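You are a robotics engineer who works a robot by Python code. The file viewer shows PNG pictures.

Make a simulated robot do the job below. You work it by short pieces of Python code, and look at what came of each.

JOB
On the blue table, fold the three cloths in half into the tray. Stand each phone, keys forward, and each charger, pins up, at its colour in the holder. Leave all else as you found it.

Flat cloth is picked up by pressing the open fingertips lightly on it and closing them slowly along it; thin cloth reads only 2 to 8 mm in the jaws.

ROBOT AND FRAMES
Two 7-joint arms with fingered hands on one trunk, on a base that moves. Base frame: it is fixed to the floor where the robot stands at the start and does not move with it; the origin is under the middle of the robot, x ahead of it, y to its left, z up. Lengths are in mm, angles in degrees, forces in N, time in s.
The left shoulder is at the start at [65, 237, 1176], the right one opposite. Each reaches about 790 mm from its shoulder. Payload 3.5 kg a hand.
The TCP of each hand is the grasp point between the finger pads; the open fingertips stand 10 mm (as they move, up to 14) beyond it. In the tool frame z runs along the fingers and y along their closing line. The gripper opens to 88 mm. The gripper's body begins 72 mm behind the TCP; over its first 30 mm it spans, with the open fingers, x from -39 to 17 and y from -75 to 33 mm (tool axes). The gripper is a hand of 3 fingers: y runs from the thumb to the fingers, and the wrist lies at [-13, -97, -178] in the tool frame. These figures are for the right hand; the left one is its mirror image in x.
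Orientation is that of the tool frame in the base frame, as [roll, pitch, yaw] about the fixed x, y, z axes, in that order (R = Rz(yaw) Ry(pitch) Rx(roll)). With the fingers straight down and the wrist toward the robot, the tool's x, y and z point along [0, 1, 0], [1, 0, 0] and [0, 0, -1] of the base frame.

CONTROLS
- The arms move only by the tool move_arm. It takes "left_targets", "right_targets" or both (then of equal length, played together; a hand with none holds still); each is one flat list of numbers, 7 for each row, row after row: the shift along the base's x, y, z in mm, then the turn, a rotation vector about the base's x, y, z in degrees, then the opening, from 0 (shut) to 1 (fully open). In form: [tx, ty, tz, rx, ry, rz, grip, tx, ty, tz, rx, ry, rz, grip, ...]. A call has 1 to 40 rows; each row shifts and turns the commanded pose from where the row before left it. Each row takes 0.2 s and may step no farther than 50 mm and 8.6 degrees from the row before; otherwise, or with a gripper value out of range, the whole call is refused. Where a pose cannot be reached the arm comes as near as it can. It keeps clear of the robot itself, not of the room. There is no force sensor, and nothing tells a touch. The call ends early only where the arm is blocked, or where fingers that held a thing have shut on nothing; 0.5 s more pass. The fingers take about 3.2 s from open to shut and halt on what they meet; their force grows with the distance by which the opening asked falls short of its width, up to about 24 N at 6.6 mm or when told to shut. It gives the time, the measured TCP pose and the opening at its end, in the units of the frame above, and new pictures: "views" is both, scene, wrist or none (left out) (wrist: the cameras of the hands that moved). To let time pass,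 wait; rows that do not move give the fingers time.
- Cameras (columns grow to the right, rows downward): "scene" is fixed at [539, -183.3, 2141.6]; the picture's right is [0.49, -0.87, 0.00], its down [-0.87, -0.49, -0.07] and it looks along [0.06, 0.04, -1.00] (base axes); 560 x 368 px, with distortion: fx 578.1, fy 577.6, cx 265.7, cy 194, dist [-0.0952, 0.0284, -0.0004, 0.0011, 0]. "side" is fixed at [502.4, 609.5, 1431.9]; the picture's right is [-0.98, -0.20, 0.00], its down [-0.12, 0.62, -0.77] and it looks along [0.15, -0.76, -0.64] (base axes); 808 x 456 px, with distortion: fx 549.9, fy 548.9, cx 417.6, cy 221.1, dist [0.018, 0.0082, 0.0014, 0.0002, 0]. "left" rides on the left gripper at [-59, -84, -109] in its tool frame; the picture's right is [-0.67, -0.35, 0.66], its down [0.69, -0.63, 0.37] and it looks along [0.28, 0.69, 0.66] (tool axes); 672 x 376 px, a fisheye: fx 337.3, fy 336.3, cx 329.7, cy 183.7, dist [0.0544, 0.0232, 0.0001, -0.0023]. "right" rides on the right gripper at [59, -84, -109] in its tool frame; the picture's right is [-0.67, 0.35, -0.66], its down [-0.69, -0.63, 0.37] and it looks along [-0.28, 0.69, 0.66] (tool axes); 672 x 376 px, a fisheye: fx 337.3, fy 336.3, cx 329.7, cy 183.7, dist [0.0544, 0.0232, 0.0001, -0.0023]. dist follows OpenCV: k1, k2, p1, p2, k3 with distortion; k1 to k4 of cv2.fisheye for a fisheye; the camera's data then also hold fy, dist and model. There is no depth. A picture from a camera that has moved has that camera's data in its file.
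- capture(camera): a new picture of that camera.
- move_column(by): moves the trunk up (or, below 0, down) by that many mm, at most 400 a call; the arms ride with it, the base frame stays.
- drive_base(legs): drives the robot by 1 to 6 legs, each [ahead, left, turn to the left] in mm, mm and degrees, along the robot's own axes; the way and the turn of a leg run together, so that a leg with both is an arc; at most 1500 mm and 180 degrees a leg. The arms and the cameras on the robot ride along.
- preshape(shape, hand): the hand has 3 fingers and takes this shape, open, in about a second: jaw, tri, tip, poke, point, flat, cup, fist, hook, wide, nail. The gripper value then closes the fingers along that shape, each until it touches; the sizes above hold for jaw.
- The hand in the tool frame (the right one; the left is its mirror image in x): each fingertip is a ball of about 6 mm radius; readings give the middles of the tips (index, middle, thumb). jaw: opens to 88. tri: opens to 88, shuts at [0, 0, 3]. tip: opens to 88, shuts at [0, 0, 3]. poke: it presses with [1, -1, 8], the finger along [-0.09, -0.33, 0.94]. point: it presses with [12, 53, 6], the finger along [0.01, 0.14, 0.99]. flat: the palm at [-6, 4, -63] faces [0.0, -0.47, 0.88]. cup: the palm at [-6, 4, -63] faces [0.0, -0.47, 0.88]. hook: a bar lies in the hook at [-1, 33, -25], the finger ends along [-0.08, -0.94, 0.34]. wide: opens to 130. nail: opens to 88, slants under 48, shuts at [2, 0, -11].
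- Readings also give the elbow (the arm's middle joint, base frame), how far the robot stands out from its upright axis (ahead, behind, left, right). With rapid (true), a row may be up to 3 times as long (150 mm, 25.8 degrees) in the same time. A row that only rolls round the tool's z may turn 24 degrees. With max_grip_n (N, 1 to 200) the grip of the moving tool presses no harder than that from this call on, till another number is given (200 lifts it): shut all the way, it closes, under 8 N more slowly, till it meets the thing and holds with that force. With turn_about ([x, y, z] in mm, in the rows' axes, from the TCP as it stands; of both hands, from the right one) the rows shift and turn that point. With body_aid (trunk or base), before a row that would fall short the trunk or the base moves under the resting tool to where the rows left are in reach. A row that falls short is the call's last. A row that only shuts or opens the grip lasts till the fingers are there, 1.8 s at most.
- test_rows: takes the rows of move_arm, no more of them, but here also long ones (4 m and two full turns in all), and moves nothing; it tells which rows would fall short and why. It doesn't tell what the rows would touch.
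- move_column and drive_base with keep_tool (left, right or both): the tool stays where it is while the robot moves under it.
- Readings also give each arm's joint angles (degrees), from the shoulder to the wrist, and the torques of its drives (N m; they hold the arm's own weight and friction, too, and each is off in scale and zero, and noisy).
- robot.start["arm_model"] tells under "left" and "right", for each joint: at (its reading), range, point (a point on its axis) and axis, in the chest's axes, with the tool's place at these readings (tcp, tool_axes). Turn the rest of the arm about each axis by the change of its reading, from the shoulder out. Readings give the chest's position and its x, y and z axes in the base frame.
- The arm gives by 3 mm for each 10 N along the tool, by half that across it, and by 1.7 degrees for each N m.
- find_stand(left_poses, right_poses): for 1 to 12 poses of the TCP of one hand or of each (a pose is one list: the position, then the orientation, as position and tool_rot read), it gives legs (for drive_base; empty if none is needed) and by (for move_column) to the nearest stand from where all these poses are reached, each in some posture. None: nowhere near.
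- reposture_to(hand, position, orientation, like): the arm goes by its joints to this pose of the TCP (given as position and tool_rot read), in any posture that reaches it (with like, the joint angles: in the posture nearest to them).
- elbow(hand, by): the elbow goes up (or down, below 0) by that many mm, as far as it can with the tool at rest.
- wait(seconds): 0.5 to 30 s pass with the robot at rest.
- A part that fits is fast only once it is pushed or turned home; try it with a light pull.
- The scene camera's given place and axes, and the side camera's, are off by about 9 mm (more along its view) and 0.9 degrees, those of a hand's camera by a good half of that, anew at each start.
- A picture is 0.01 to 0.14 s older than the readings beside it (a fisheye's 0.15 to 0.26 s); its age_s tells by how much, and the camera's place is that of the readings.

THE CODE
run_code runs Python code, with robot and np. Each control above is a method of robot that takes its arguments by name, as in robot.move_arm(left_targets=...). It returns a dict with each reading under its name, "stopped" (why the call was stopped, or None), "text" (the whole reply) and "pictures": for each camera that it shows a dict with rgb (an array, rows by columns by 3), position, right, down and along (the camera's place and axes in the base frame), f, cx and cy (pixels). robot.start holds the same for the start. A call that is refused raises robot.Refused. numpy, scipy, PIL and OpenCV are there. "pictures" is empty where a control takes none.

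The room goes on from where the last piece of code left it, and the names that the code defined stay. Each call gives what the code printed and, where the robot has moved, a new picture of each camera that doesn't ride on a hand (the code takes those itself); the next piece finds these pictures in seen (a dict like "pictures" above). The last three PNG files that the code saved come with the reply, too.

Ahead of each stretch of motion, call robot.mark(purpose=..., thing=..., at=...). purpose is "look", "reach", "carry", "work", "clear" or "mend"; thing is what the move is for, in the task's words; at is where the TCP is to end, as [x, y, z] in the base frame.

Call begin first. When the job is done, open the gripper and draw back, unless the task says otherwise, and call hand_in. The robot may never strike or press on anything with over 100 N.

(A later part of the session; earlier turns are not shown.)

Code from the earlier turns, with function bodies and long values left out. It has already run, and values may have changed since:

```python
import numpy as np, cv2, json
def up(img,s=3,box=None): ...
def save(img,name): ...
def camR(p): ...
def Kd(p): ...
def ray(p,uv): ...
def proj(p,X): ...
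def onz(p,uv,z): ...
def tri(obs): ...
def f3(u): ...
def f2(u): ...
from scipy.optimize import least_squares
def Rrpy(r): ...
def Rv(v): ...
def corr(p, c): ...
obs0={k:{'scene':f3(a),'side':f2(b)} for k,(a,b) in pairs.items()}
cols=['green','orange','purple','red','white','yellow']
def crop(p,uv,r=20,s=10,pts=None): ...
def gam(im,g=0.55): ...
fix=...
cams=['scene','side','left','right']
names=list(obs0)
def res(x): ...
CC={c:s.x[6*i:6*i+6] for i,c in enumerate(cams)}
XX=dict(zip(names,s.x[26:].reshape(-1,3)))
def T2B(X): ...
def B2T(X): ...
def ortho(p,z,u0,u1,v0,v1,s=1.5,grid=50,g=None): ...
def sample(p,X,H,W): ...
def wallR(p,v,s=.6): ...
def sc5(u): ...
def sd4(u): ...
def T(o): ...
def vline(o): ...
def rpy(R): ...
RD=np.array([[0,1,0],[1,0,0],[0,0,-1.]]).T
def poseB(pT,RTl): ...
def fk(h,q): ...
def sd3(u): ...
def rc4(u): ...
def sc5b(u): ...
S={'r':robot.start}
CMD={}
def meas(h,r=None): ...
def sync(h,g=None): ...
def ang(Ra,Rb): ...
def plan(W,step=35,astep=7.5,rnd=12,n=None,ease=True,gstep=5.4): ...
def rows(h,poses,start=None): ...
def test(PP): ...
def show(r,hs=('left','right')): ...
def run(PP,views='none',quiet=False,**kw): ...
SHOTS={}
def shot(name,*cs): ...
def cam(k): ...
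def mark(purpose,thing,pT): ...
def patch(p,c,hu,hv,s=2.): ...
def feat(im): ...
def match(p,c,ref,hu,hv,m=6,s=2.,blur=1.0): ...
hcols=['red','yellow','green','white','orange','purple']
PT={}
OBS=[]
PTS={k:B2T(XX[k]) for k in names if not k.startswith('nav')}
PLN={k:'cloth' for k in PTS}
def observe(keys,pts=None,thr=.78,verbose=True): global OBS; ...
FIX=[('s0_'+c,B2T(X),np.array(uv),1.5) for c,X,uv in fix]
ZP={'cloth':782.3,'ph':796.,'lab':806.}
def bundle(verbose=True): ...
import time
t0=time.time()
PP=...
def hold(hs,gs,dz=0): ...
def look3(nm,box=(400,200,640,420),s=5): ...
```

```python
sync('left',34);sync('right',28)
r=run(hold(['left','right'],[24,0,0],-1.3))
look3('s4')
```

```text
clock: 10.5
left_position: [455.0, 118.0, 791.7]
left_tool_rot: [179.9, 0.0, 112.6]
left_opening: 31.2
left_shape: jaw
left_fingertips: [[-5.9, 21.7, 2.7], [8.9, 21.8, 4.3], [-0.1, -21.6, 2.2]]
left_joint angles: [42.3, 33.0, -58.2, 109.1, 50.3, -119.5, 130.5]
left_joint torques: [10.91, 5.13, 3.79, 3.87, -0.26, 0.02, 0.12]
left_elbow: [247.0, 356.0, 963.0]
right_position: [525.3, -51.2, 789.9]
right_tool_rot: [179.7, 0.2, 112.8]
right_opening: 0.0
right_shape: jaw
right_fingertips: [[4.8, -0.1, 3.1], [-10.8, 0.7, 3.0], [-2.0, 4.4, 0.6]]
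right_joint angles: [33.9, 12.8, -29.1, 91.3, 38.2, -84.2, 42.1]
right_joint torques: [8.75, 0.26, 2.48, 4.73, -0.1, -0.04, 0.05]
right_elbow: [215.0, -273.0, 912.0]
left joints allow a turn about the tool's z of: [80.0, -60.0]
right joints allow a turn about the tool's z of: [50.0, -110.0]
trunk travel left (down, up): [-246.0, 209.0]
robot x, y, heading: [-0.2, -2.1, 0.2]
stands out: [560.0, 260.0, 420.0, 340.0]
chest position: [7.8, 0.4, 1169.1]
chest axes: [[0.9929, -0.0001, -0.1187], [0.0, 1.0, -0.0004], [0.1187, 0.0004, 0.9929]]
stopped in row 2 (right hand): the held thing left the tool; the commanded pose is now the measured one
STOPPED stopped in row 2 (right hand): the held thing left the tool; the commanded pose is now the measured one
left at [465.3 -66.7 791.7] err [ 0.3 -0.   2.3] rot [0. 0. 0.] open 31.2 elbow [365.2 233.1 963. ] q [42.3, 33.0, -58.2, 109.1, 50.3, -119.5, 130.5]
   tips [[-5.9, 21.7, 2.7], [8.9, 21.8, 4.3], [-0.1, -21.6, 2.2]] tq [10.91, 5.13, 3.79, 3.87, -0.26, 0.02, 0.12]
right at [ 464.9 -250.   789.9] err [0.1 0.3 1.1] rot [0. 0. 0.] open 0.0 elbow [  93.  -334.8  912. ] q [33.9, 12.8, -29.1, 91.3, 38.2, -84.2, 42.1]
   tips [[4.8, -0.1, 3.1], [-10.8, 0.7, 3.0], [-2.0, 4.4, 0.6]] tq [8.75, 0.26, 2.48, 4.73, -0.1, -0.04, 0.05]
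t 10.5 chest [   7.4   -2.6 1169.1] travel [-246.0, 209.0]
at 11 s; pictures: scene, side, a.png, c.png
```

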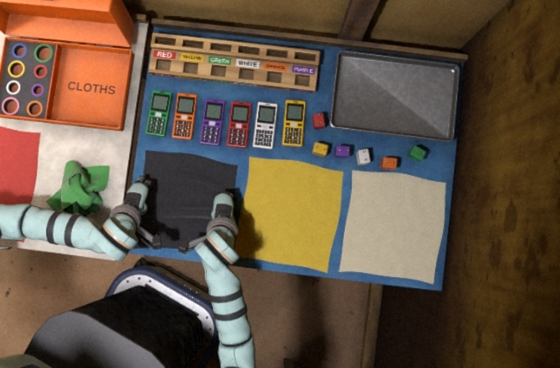

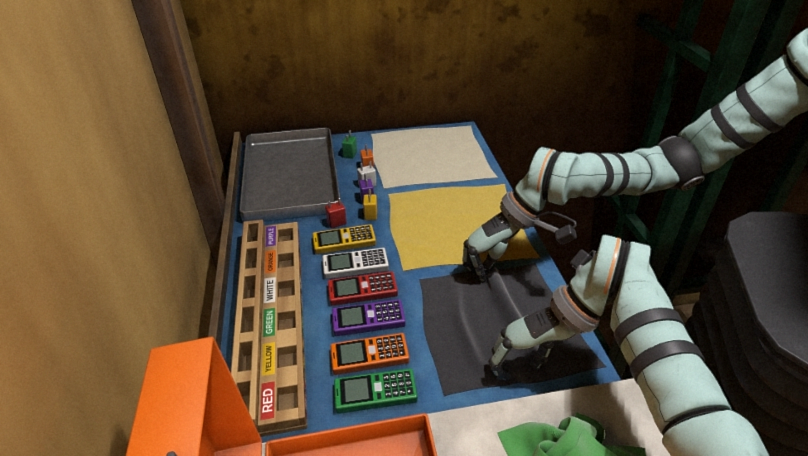

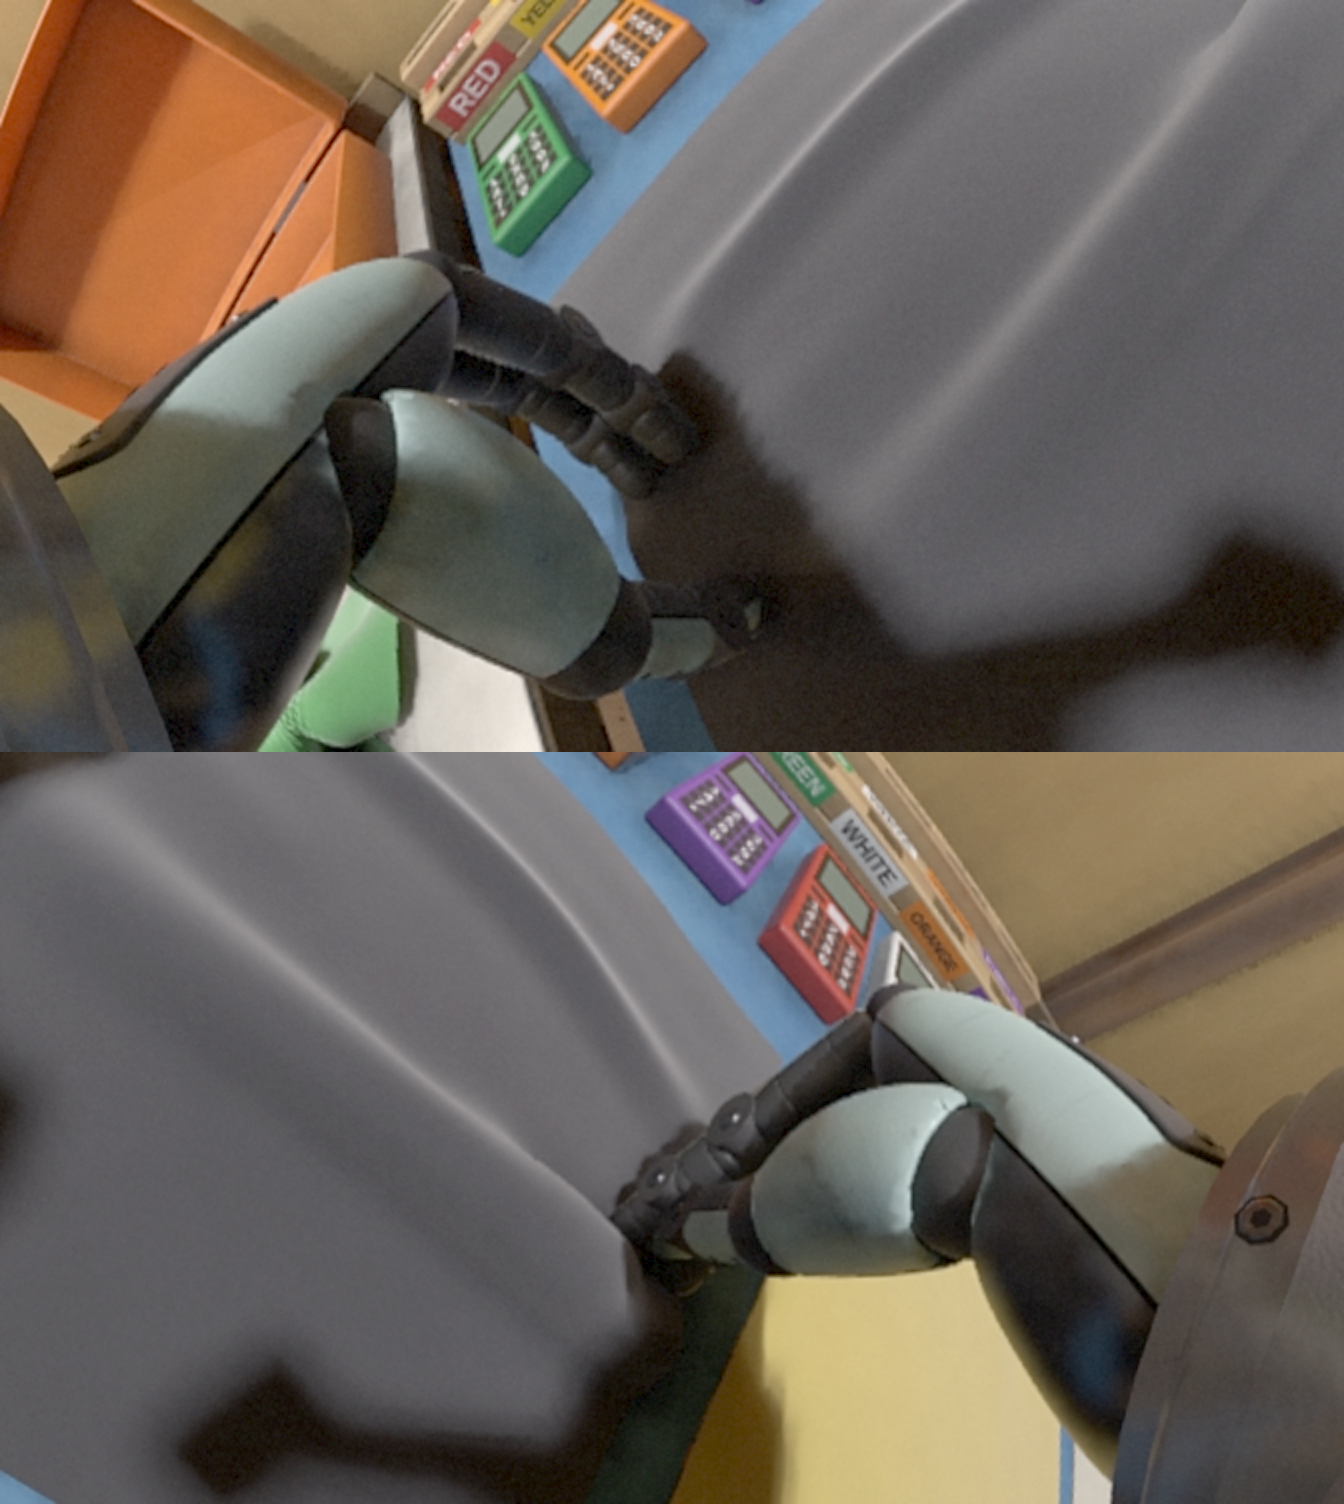

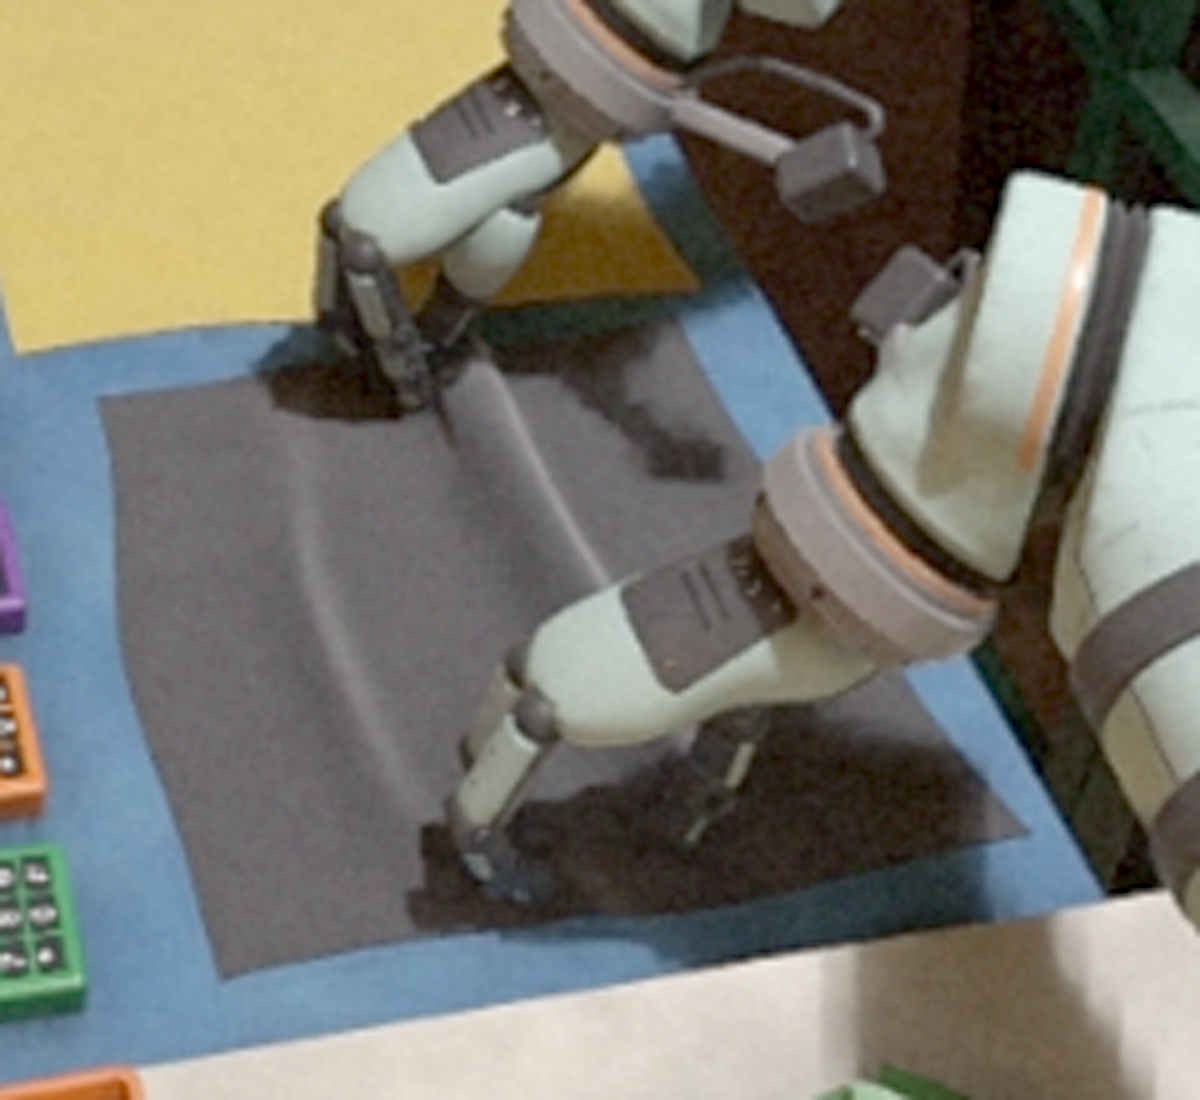

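```python
def avgshot(nm,c,n=6):
    A=[]
    for i in range(n):
        p=robot.capture(camera=c)['pictures'][c];A.append(p['rgb'].astype(np.float32))
    SHOTS[nm+'_'+c]=dict(p,cam=c,rgb=np.mean(A,0).round().astype(np.uint8));return SHOTS[nm+'_'+c]['rgb']
a=avgshot('s4','right');b=avgshot('s4','side');c=avgshot('s4','left')
def boost(im,mx=110,g=.7): return (255*np.clip(im/mx,0,1)**g).astype(np.uint8)
save(boost(up(a,7,(250,170,420,320))),'a.png');save(boost(up(b,12,(440,230,540,310))),'b.png');save(boost(up(c,6,(260,170,460,350))),'c.png')
print(robot.capture(camera='side')['text'])
```

```text
taken
at 14 s; pictures: a.png, b.png, c.png
```

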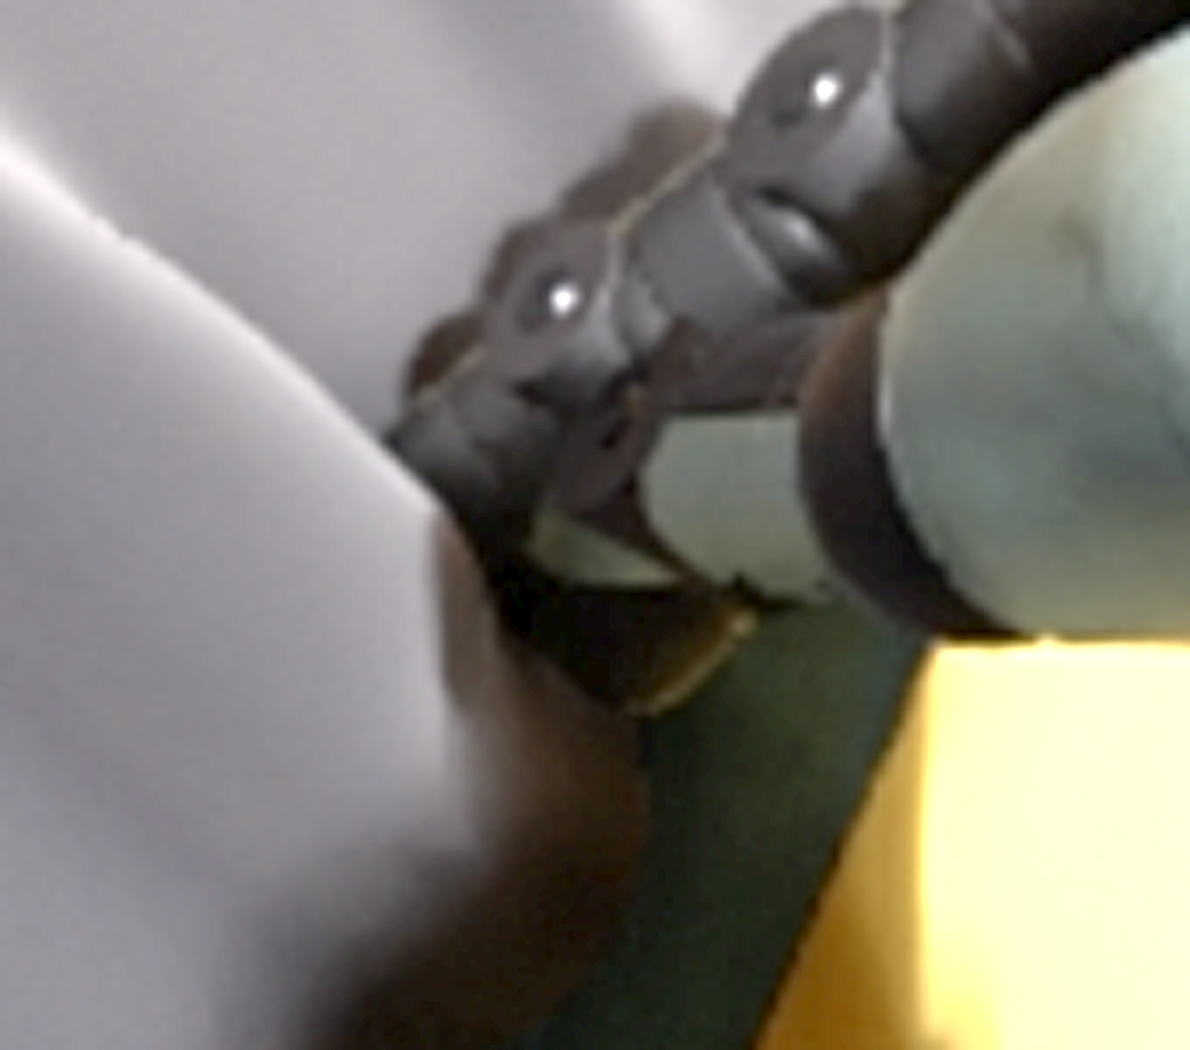

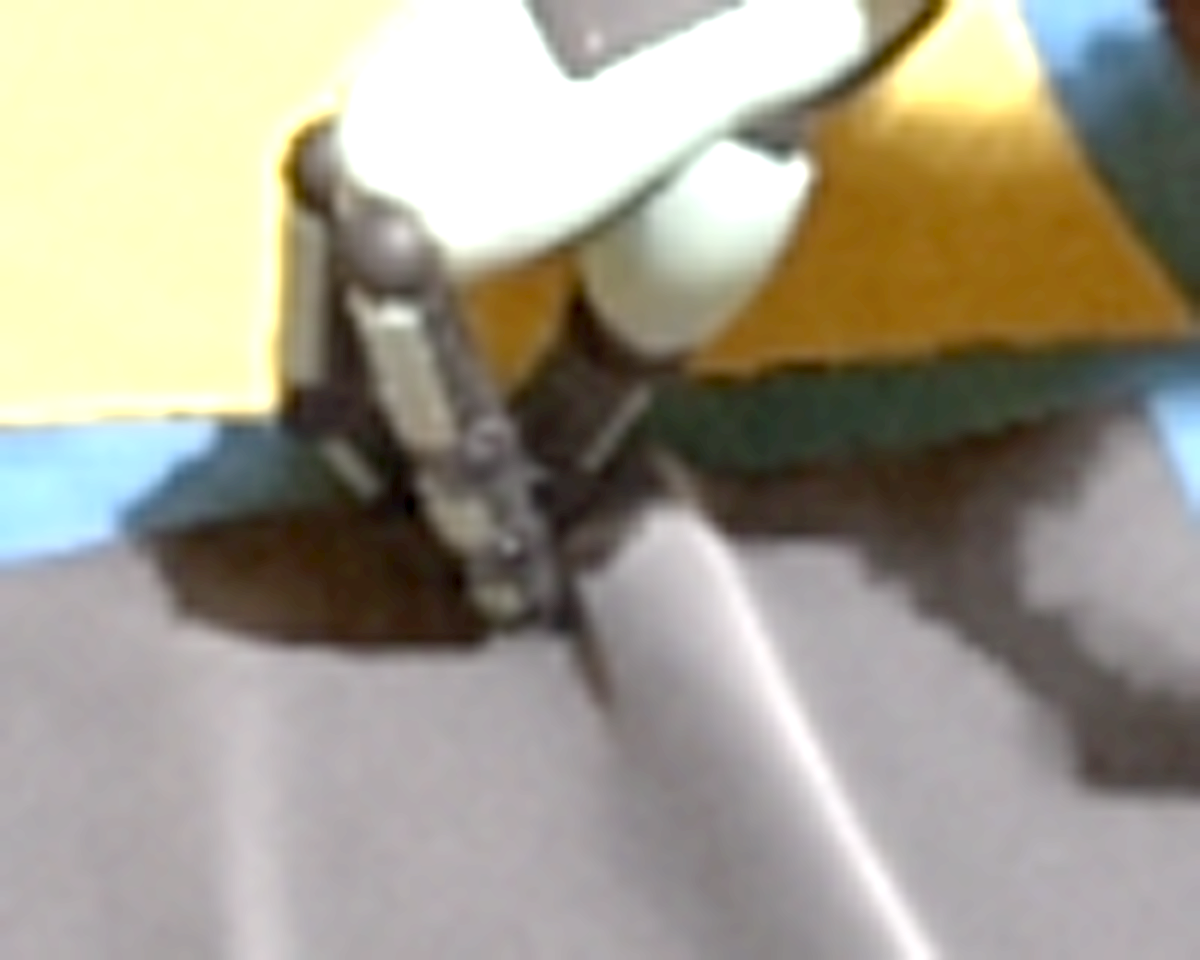

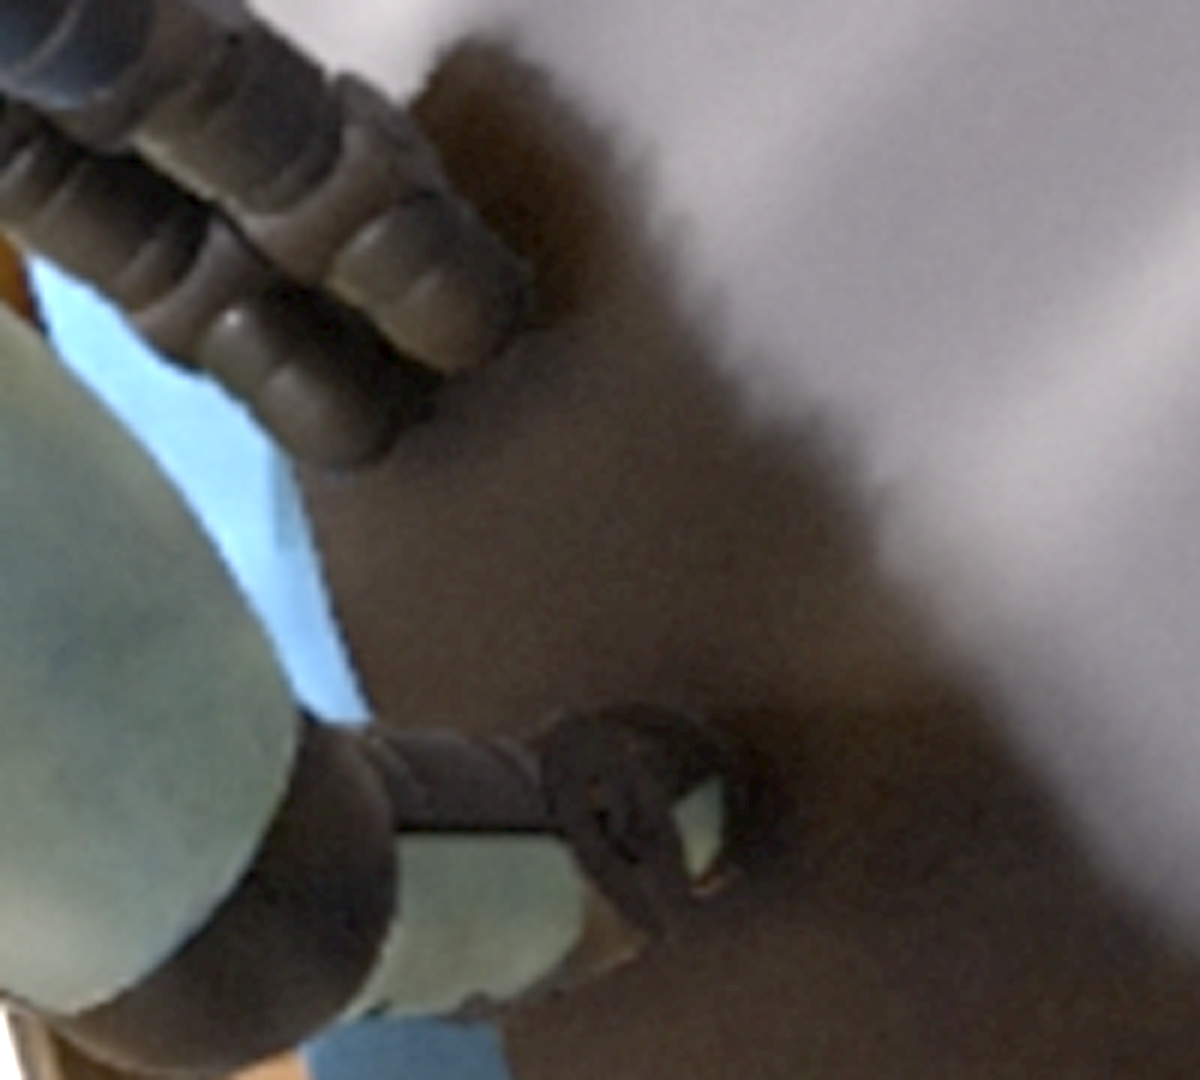

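```python
def tilt(a,R=RD): return Rv([0,-a,0])@R   # a>0: fingers point forward, thumb side lower
def tipsT(h,r=None):
    r=r or S['r'];p,R=meas(h,r);return p+np.array(r[h+'_fingertips'])@R.T
sync('left',31);sync('right',0)
print(tipsT('left'),tipsT('right'))
p=CMD['left'][0].copy();p[2]=787.5
R=tilt(1.5)
r=run({'left':[(p,R,31)]+[(p+[0,0,-.02*i],R,g) for i,g in enumerate([31,27.5,24,20.5,17])]})
print(tipsT('left'))
shot('s5','left','side')
save(boost(up(SHOTS['s5_left']['rgb'],5,(240,130,500,350))),'a.png');save(gam(up(SHOTS['s5_side']['rgb'],5,(400,200,640,420)),.6),'c.png')
```

```text
[[487.  -72.7 789. ]
 [487.1 -57.9 787.4]
 [443.7 -66.8 789.5]] [[ 464.8 -245.2  786.8]
 [ 465.6 -260.8  786.9]
 [ 469.3 -251.9  789.3]]
left at [465.9 -67.1 790.9] err [ 0.6 -0.4  3.5] rot [ 0.1 -0.1 -0.1] open 15.6 elbow [364.3 233.5 962. ] q [42.1, 32.8, -58.9, 109.0, 48.5, -119.4, 130.8]
   tips [[-6.1, 15.3, 5.0], [8.1, 13.7, 4.5], [-0.6, -12.9, 2.4]] tq [8.24, 5.08, 1.2, 2.5, 0.98, 0.43, -0.03]
t 17.8 chest [   6.6   -2.8 1169.3] travel [-246.0, 209.0]
[[481.3 -73.2 786.3]
 [479.7 -59.  786.8]
 [453.1 -67.7 788.1]]
at 18 s; pictures: scene, side, a.png, c.png
```

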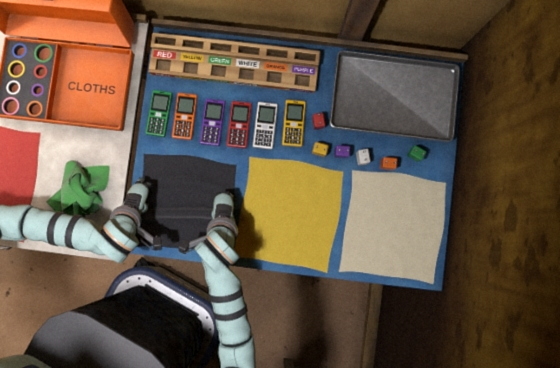

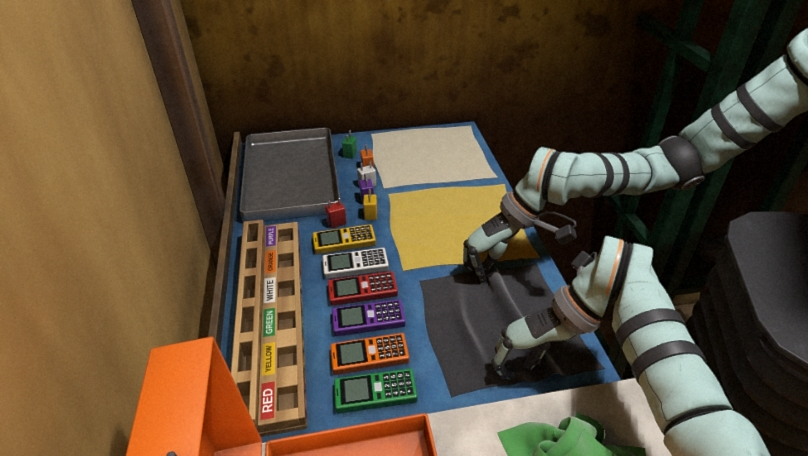

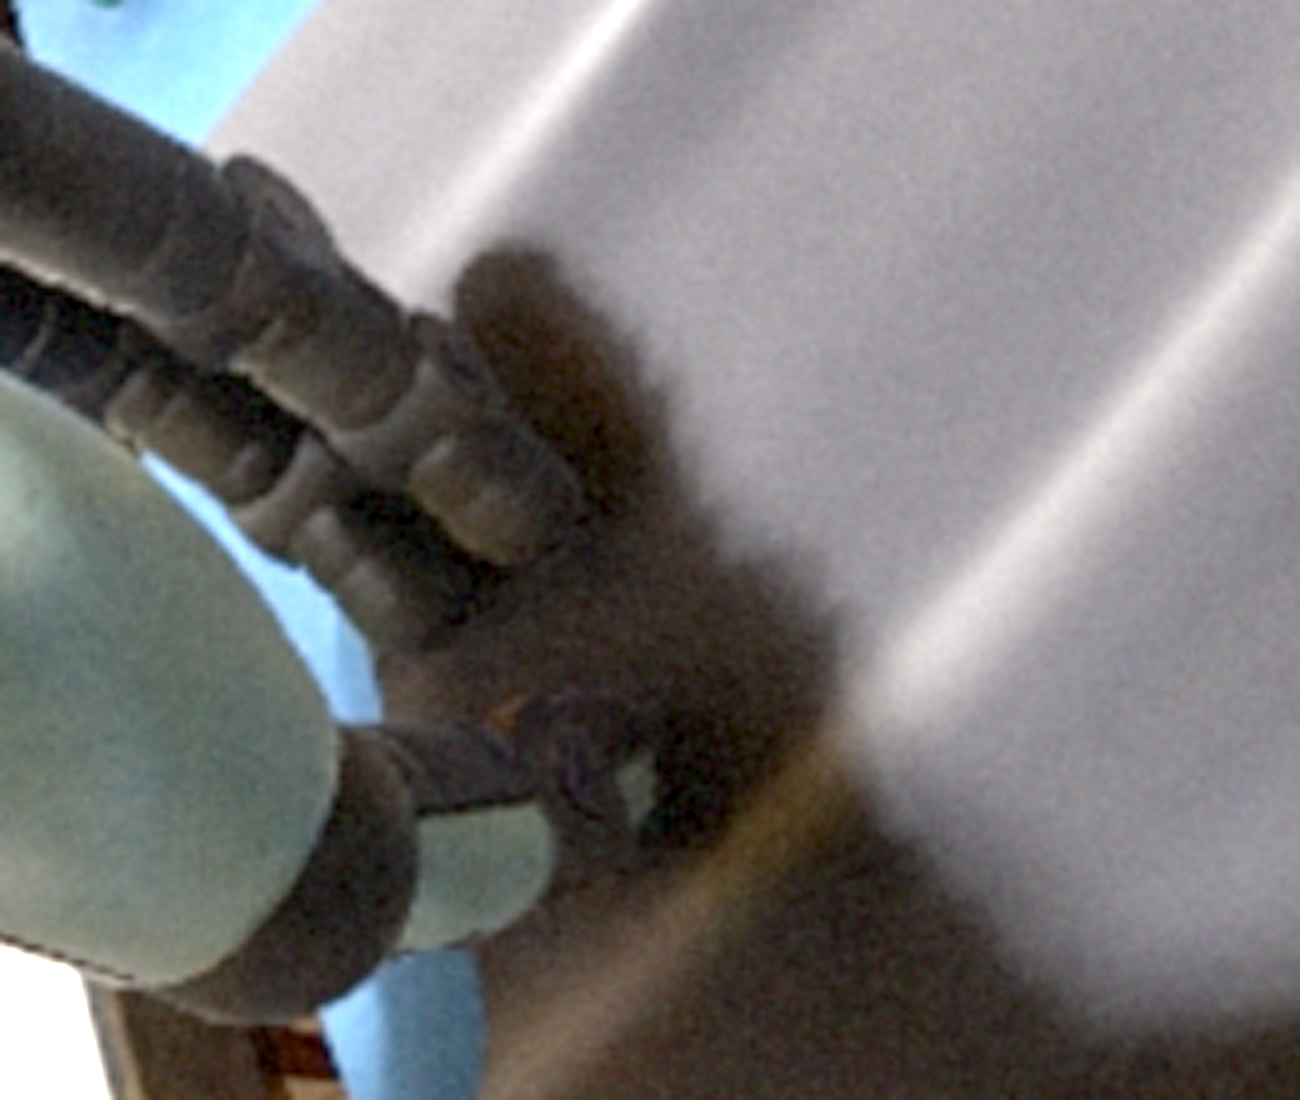

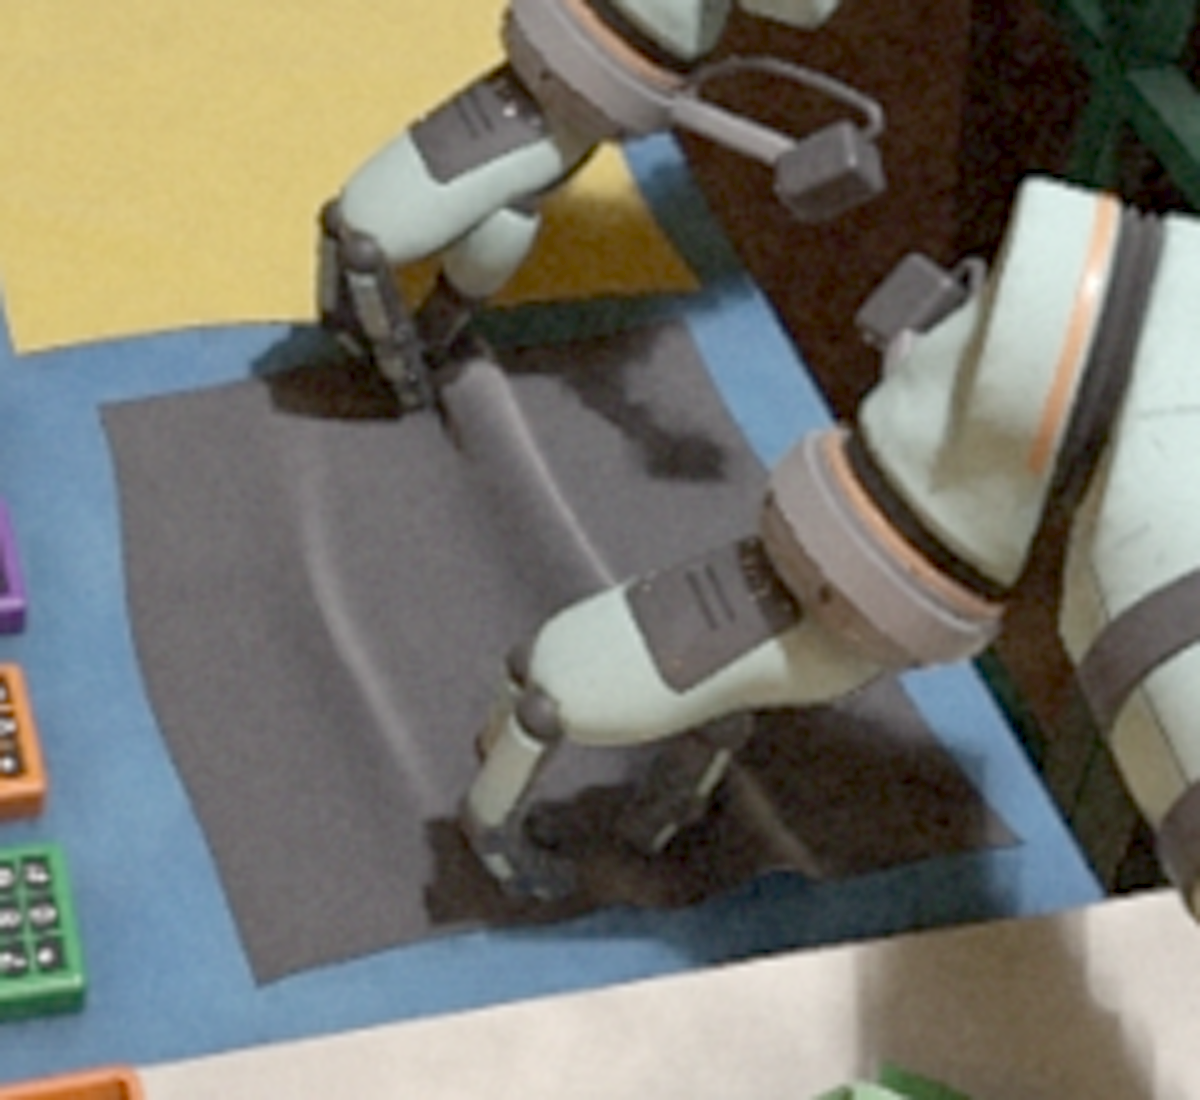

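```python
mark('mend','black cloth',(465,-250,812))
pl=CMD['left'][0].copy();pr=CMD['right'][0].copy()
PP={'left':[(np.r_[pl[:2],z],tilt(1.5),g) for z,g in [(795,22),(803,28),(809,34),(812,64)]],'right':[(np.r_[pr[:2],z],CMD['right'][1],0) for z in [795,803,809,812]]}
r=run(PP)
look3('s6')
```

```text
left at [466.3 -67.2 811.4] err [ 1.  -0.4 -0.6] rot [ 0.2  0.1 -0.1] open 60.8 elbow [364.9 232.2 963. ] q [42.1, 32.6, -55.9, 111.8, 52.2, -124.7, 131.5]
   tips [[-5.2, 37.1, 3.6], [9.5, 36.9, 3.5], [0.1, -37.0, 3.5]] tq [12.07, 3.92, 4.17, 4.85, -0.42, -0.18, 0.12]
right at [ 465.  -250.7  811.9] err [ 0.1 -0.7 -0.1] rot [ 0.1  0.1 -0.1] open 0.0 elbow [  98.  -335.8  915. ] q [34.7, 12.6, -27.6, 94.3, 40.6, -89.3, 43.6]
   tips [[6.4, 2.1, 2.7], [-8.9, 0.2, 3.6], [-0.6, 1.9, 1.7]] tq [10.13, 0.11, 2.21, 4.9, -0.02, 0.35, 0.09]
t 19.1 chest [   8.    -3.  1169.1] travel [-246.0, 209.0]
at 19 s; pictures: scene, side, a.png, c.png
```

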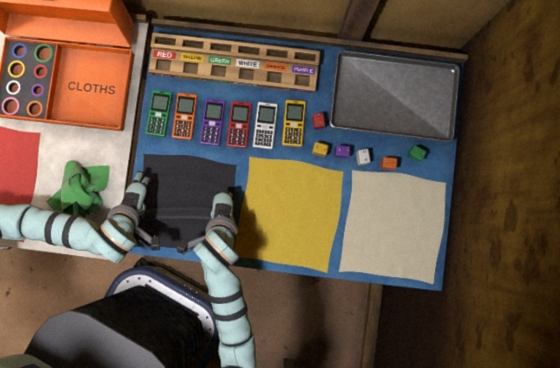

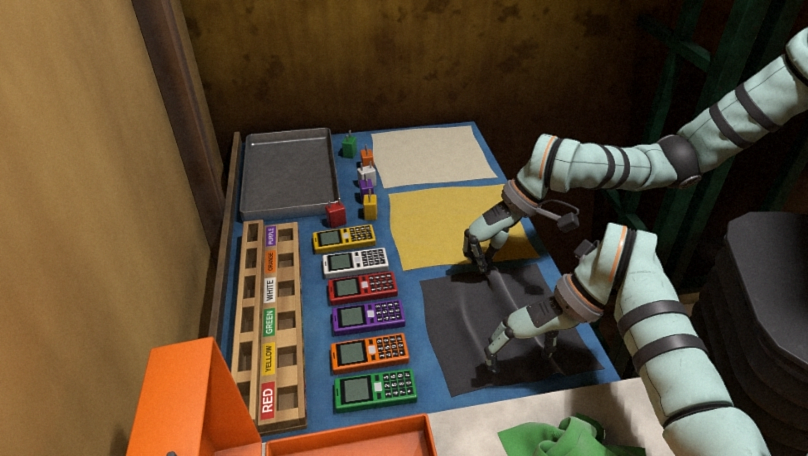

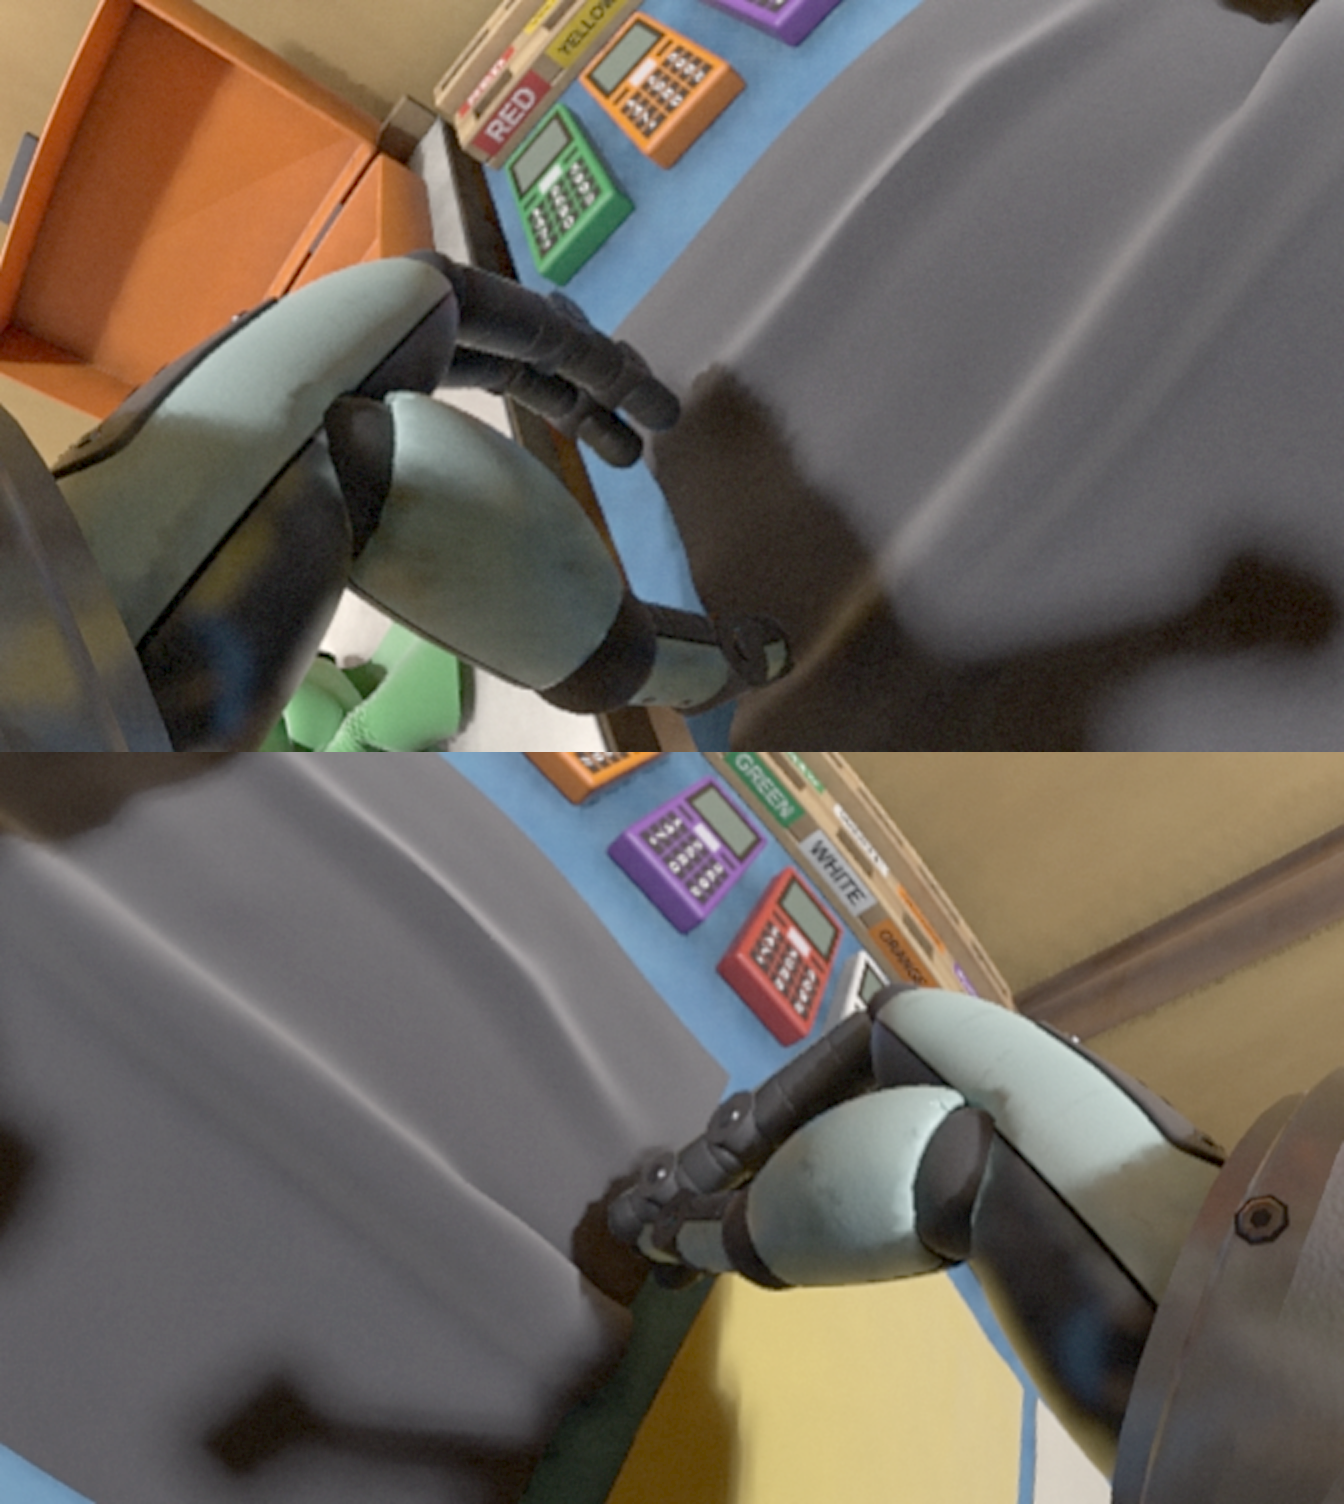

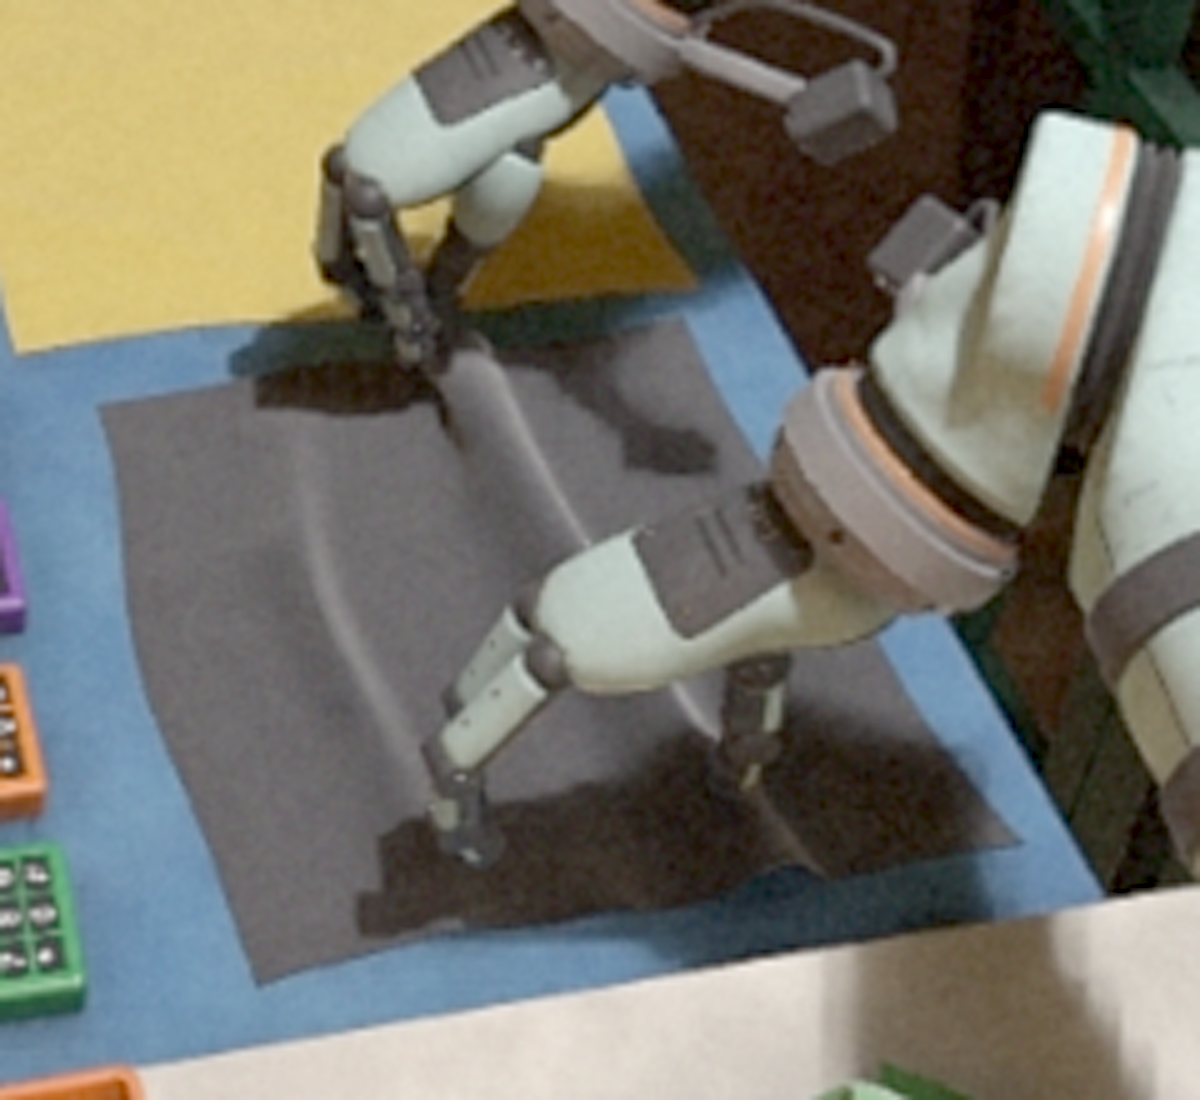

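```python
avgshot('s6','scene',4);avgshot('s6','side',4)
save(np.hstack([boost(ortho(cam('s6_scene'),782,320,620,-320,0,2.5,20),140),boost(ortho(cam('s6_side'),782,320,620,-320,0,2.5,20),140)]),'a.png')
save(np.hstack([boost(ortho(cam('s6_left'),782,320,620,-320,0,2.5,20),120),boost(ortho(cam('s6_right'),782,320,620,-320,0,2.5,20),120)]),'b.png')
```

```text
at 21 s; pictures: a.png, b.png
```

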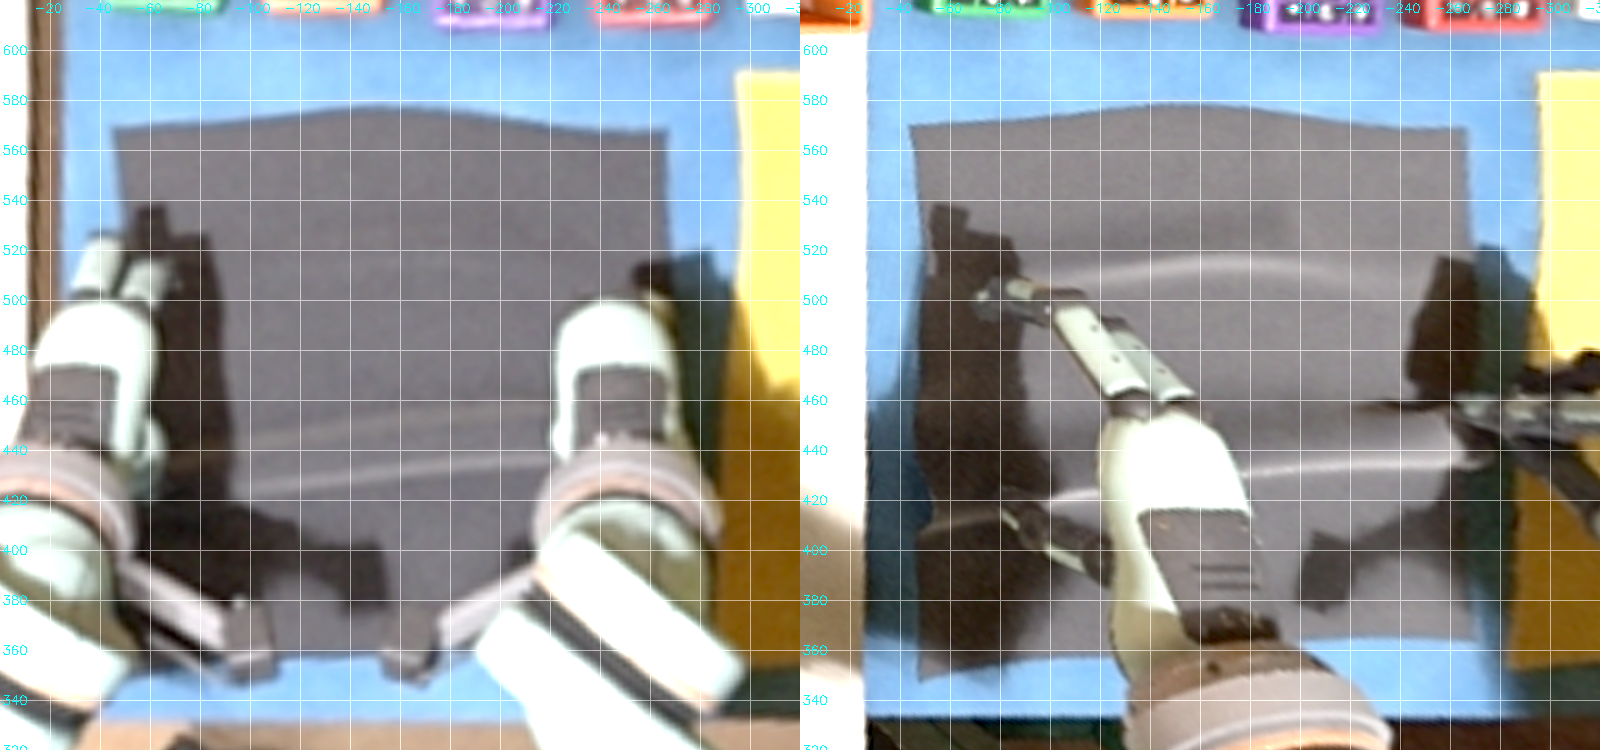

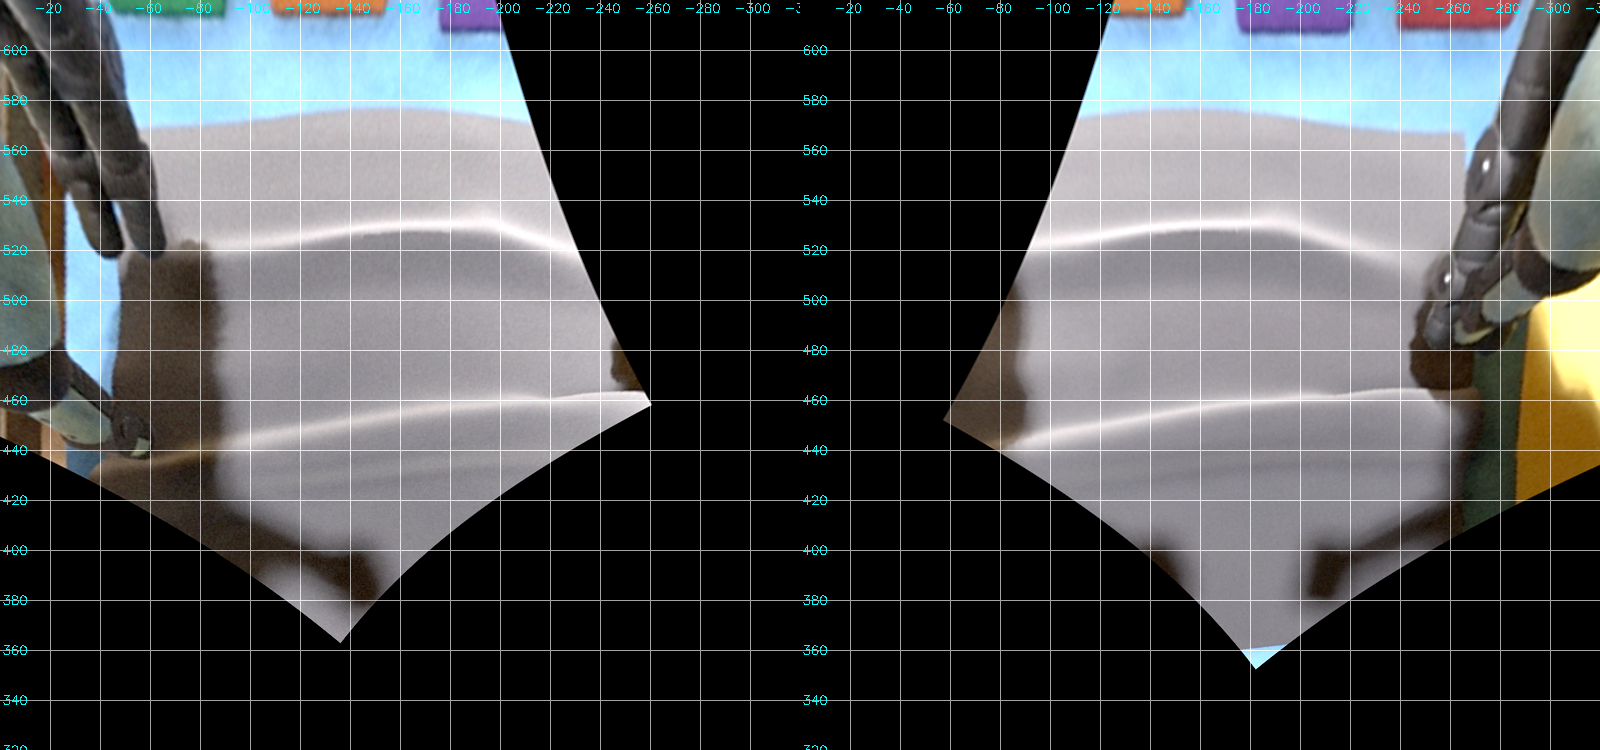

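```python
def tl(g,adv): return np.degrees(np.arcsin(min(.2,adv/(max(g,2)+12))))
ADV={'left':2.0,'right':2.3}
ZP_=787.5
CEN={'left':np.array([455,-70,ZP_]),'right':np.array([465,-250,ZP_])}
PP=plan({'left':[(CEN['left']+[0,0,22],tilt(1),50),(CEN['left']+[0,0,8],tilt(1),50),(CEN['left'],tilt(1),50)],
         'right':[(CEN['right']+[0,0,24],tilt(1.5),48),(CEN['right']+[0,0,8],tilt(1.5),48),(CEN['right'],tilt(1.5),48)]},step=[20,10,4])
r=run(PP)
print(tipsT('left'),tipsT('right'))
def closeto(gs,hs=('left','right')):
    PP={h:[(CEN[h]+[0,0,.03*(i%2)],tilt(tl(g,ADV[h])),g) for i,g in enumerate(gs)] for h in hs}
    r=run(PP,quiet=True)
    if r['stopped']:
        for h in hs: sync(h,r[h+'_opening'])
    for h in hs: print(h,'open',r[h+'_opening'],'z',meas(h)[0][2].round(1),'tips',tipsT(h).round(1).tolist())
    return r
if not r['stopped']: r=closeto([45,41.5,38,34.5,31,27.5])
look3('s7')
```

```text
left at [455.5 -70.3 790.7] err [ 0.5 -0.3  3.2] rot [ 0.   0.2 -0.2] open 49.2 elbow [361.9 230.2 959. ] q [41.7, 31.9, -59.0, 109.6, 49.5, -121.2, 132.0]
   tips [[-5.1, 31.1, 3.7], [9.3, 30.6, 3.4], [0.1, -30.5, 2.0]] tq [7.72, 5.44, 1.85, 2.74, 0.53, 0.15, -0.05]
right at [ 464.9 -250.   790.3] err [-0.1  0.   2.8] rot [0.  0.2 0. ] open 46.8 elbow [  90.8 -335.   911. ] q [33.4, 12.9, -29.1, 91.6, 37.4, -82.7, 41.6]
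   tips [[5.6, 29.7, 2.7], [-9.1, 30.2, 3.3], [-2.0, -29.5, 2.1]] tq [7.11, 0.03, 1.16, 2.11, 0.14, -0.19, 0.02]
t 26.3 chest [   6.1   -2.3 1169.3] travel [-246.0, 209.0]
[[486.7 -75.6 787.4]
 [486.2 -61.2 787.7]
 [425.1 -70.1 788.3]] [[ 494.6 -244.4  788.3]
 [ 495.1 -259.1  787.7]
 [ 435.4 -252.   787.5]]
left open 26.0 z 790.6 tips [[480.1, -74.1, 788.2], [478.4, -60.9, 788.6], [443.9, -68.9, 789.0]]
right open 25.6 z 790.8 tips [[486.8, -243.8, 788.5], [486.7, -258.3, 789.7], [450.7, -249.7, 788.0]]
at 28 s; pictures: scene, side, a.png, c.png
```

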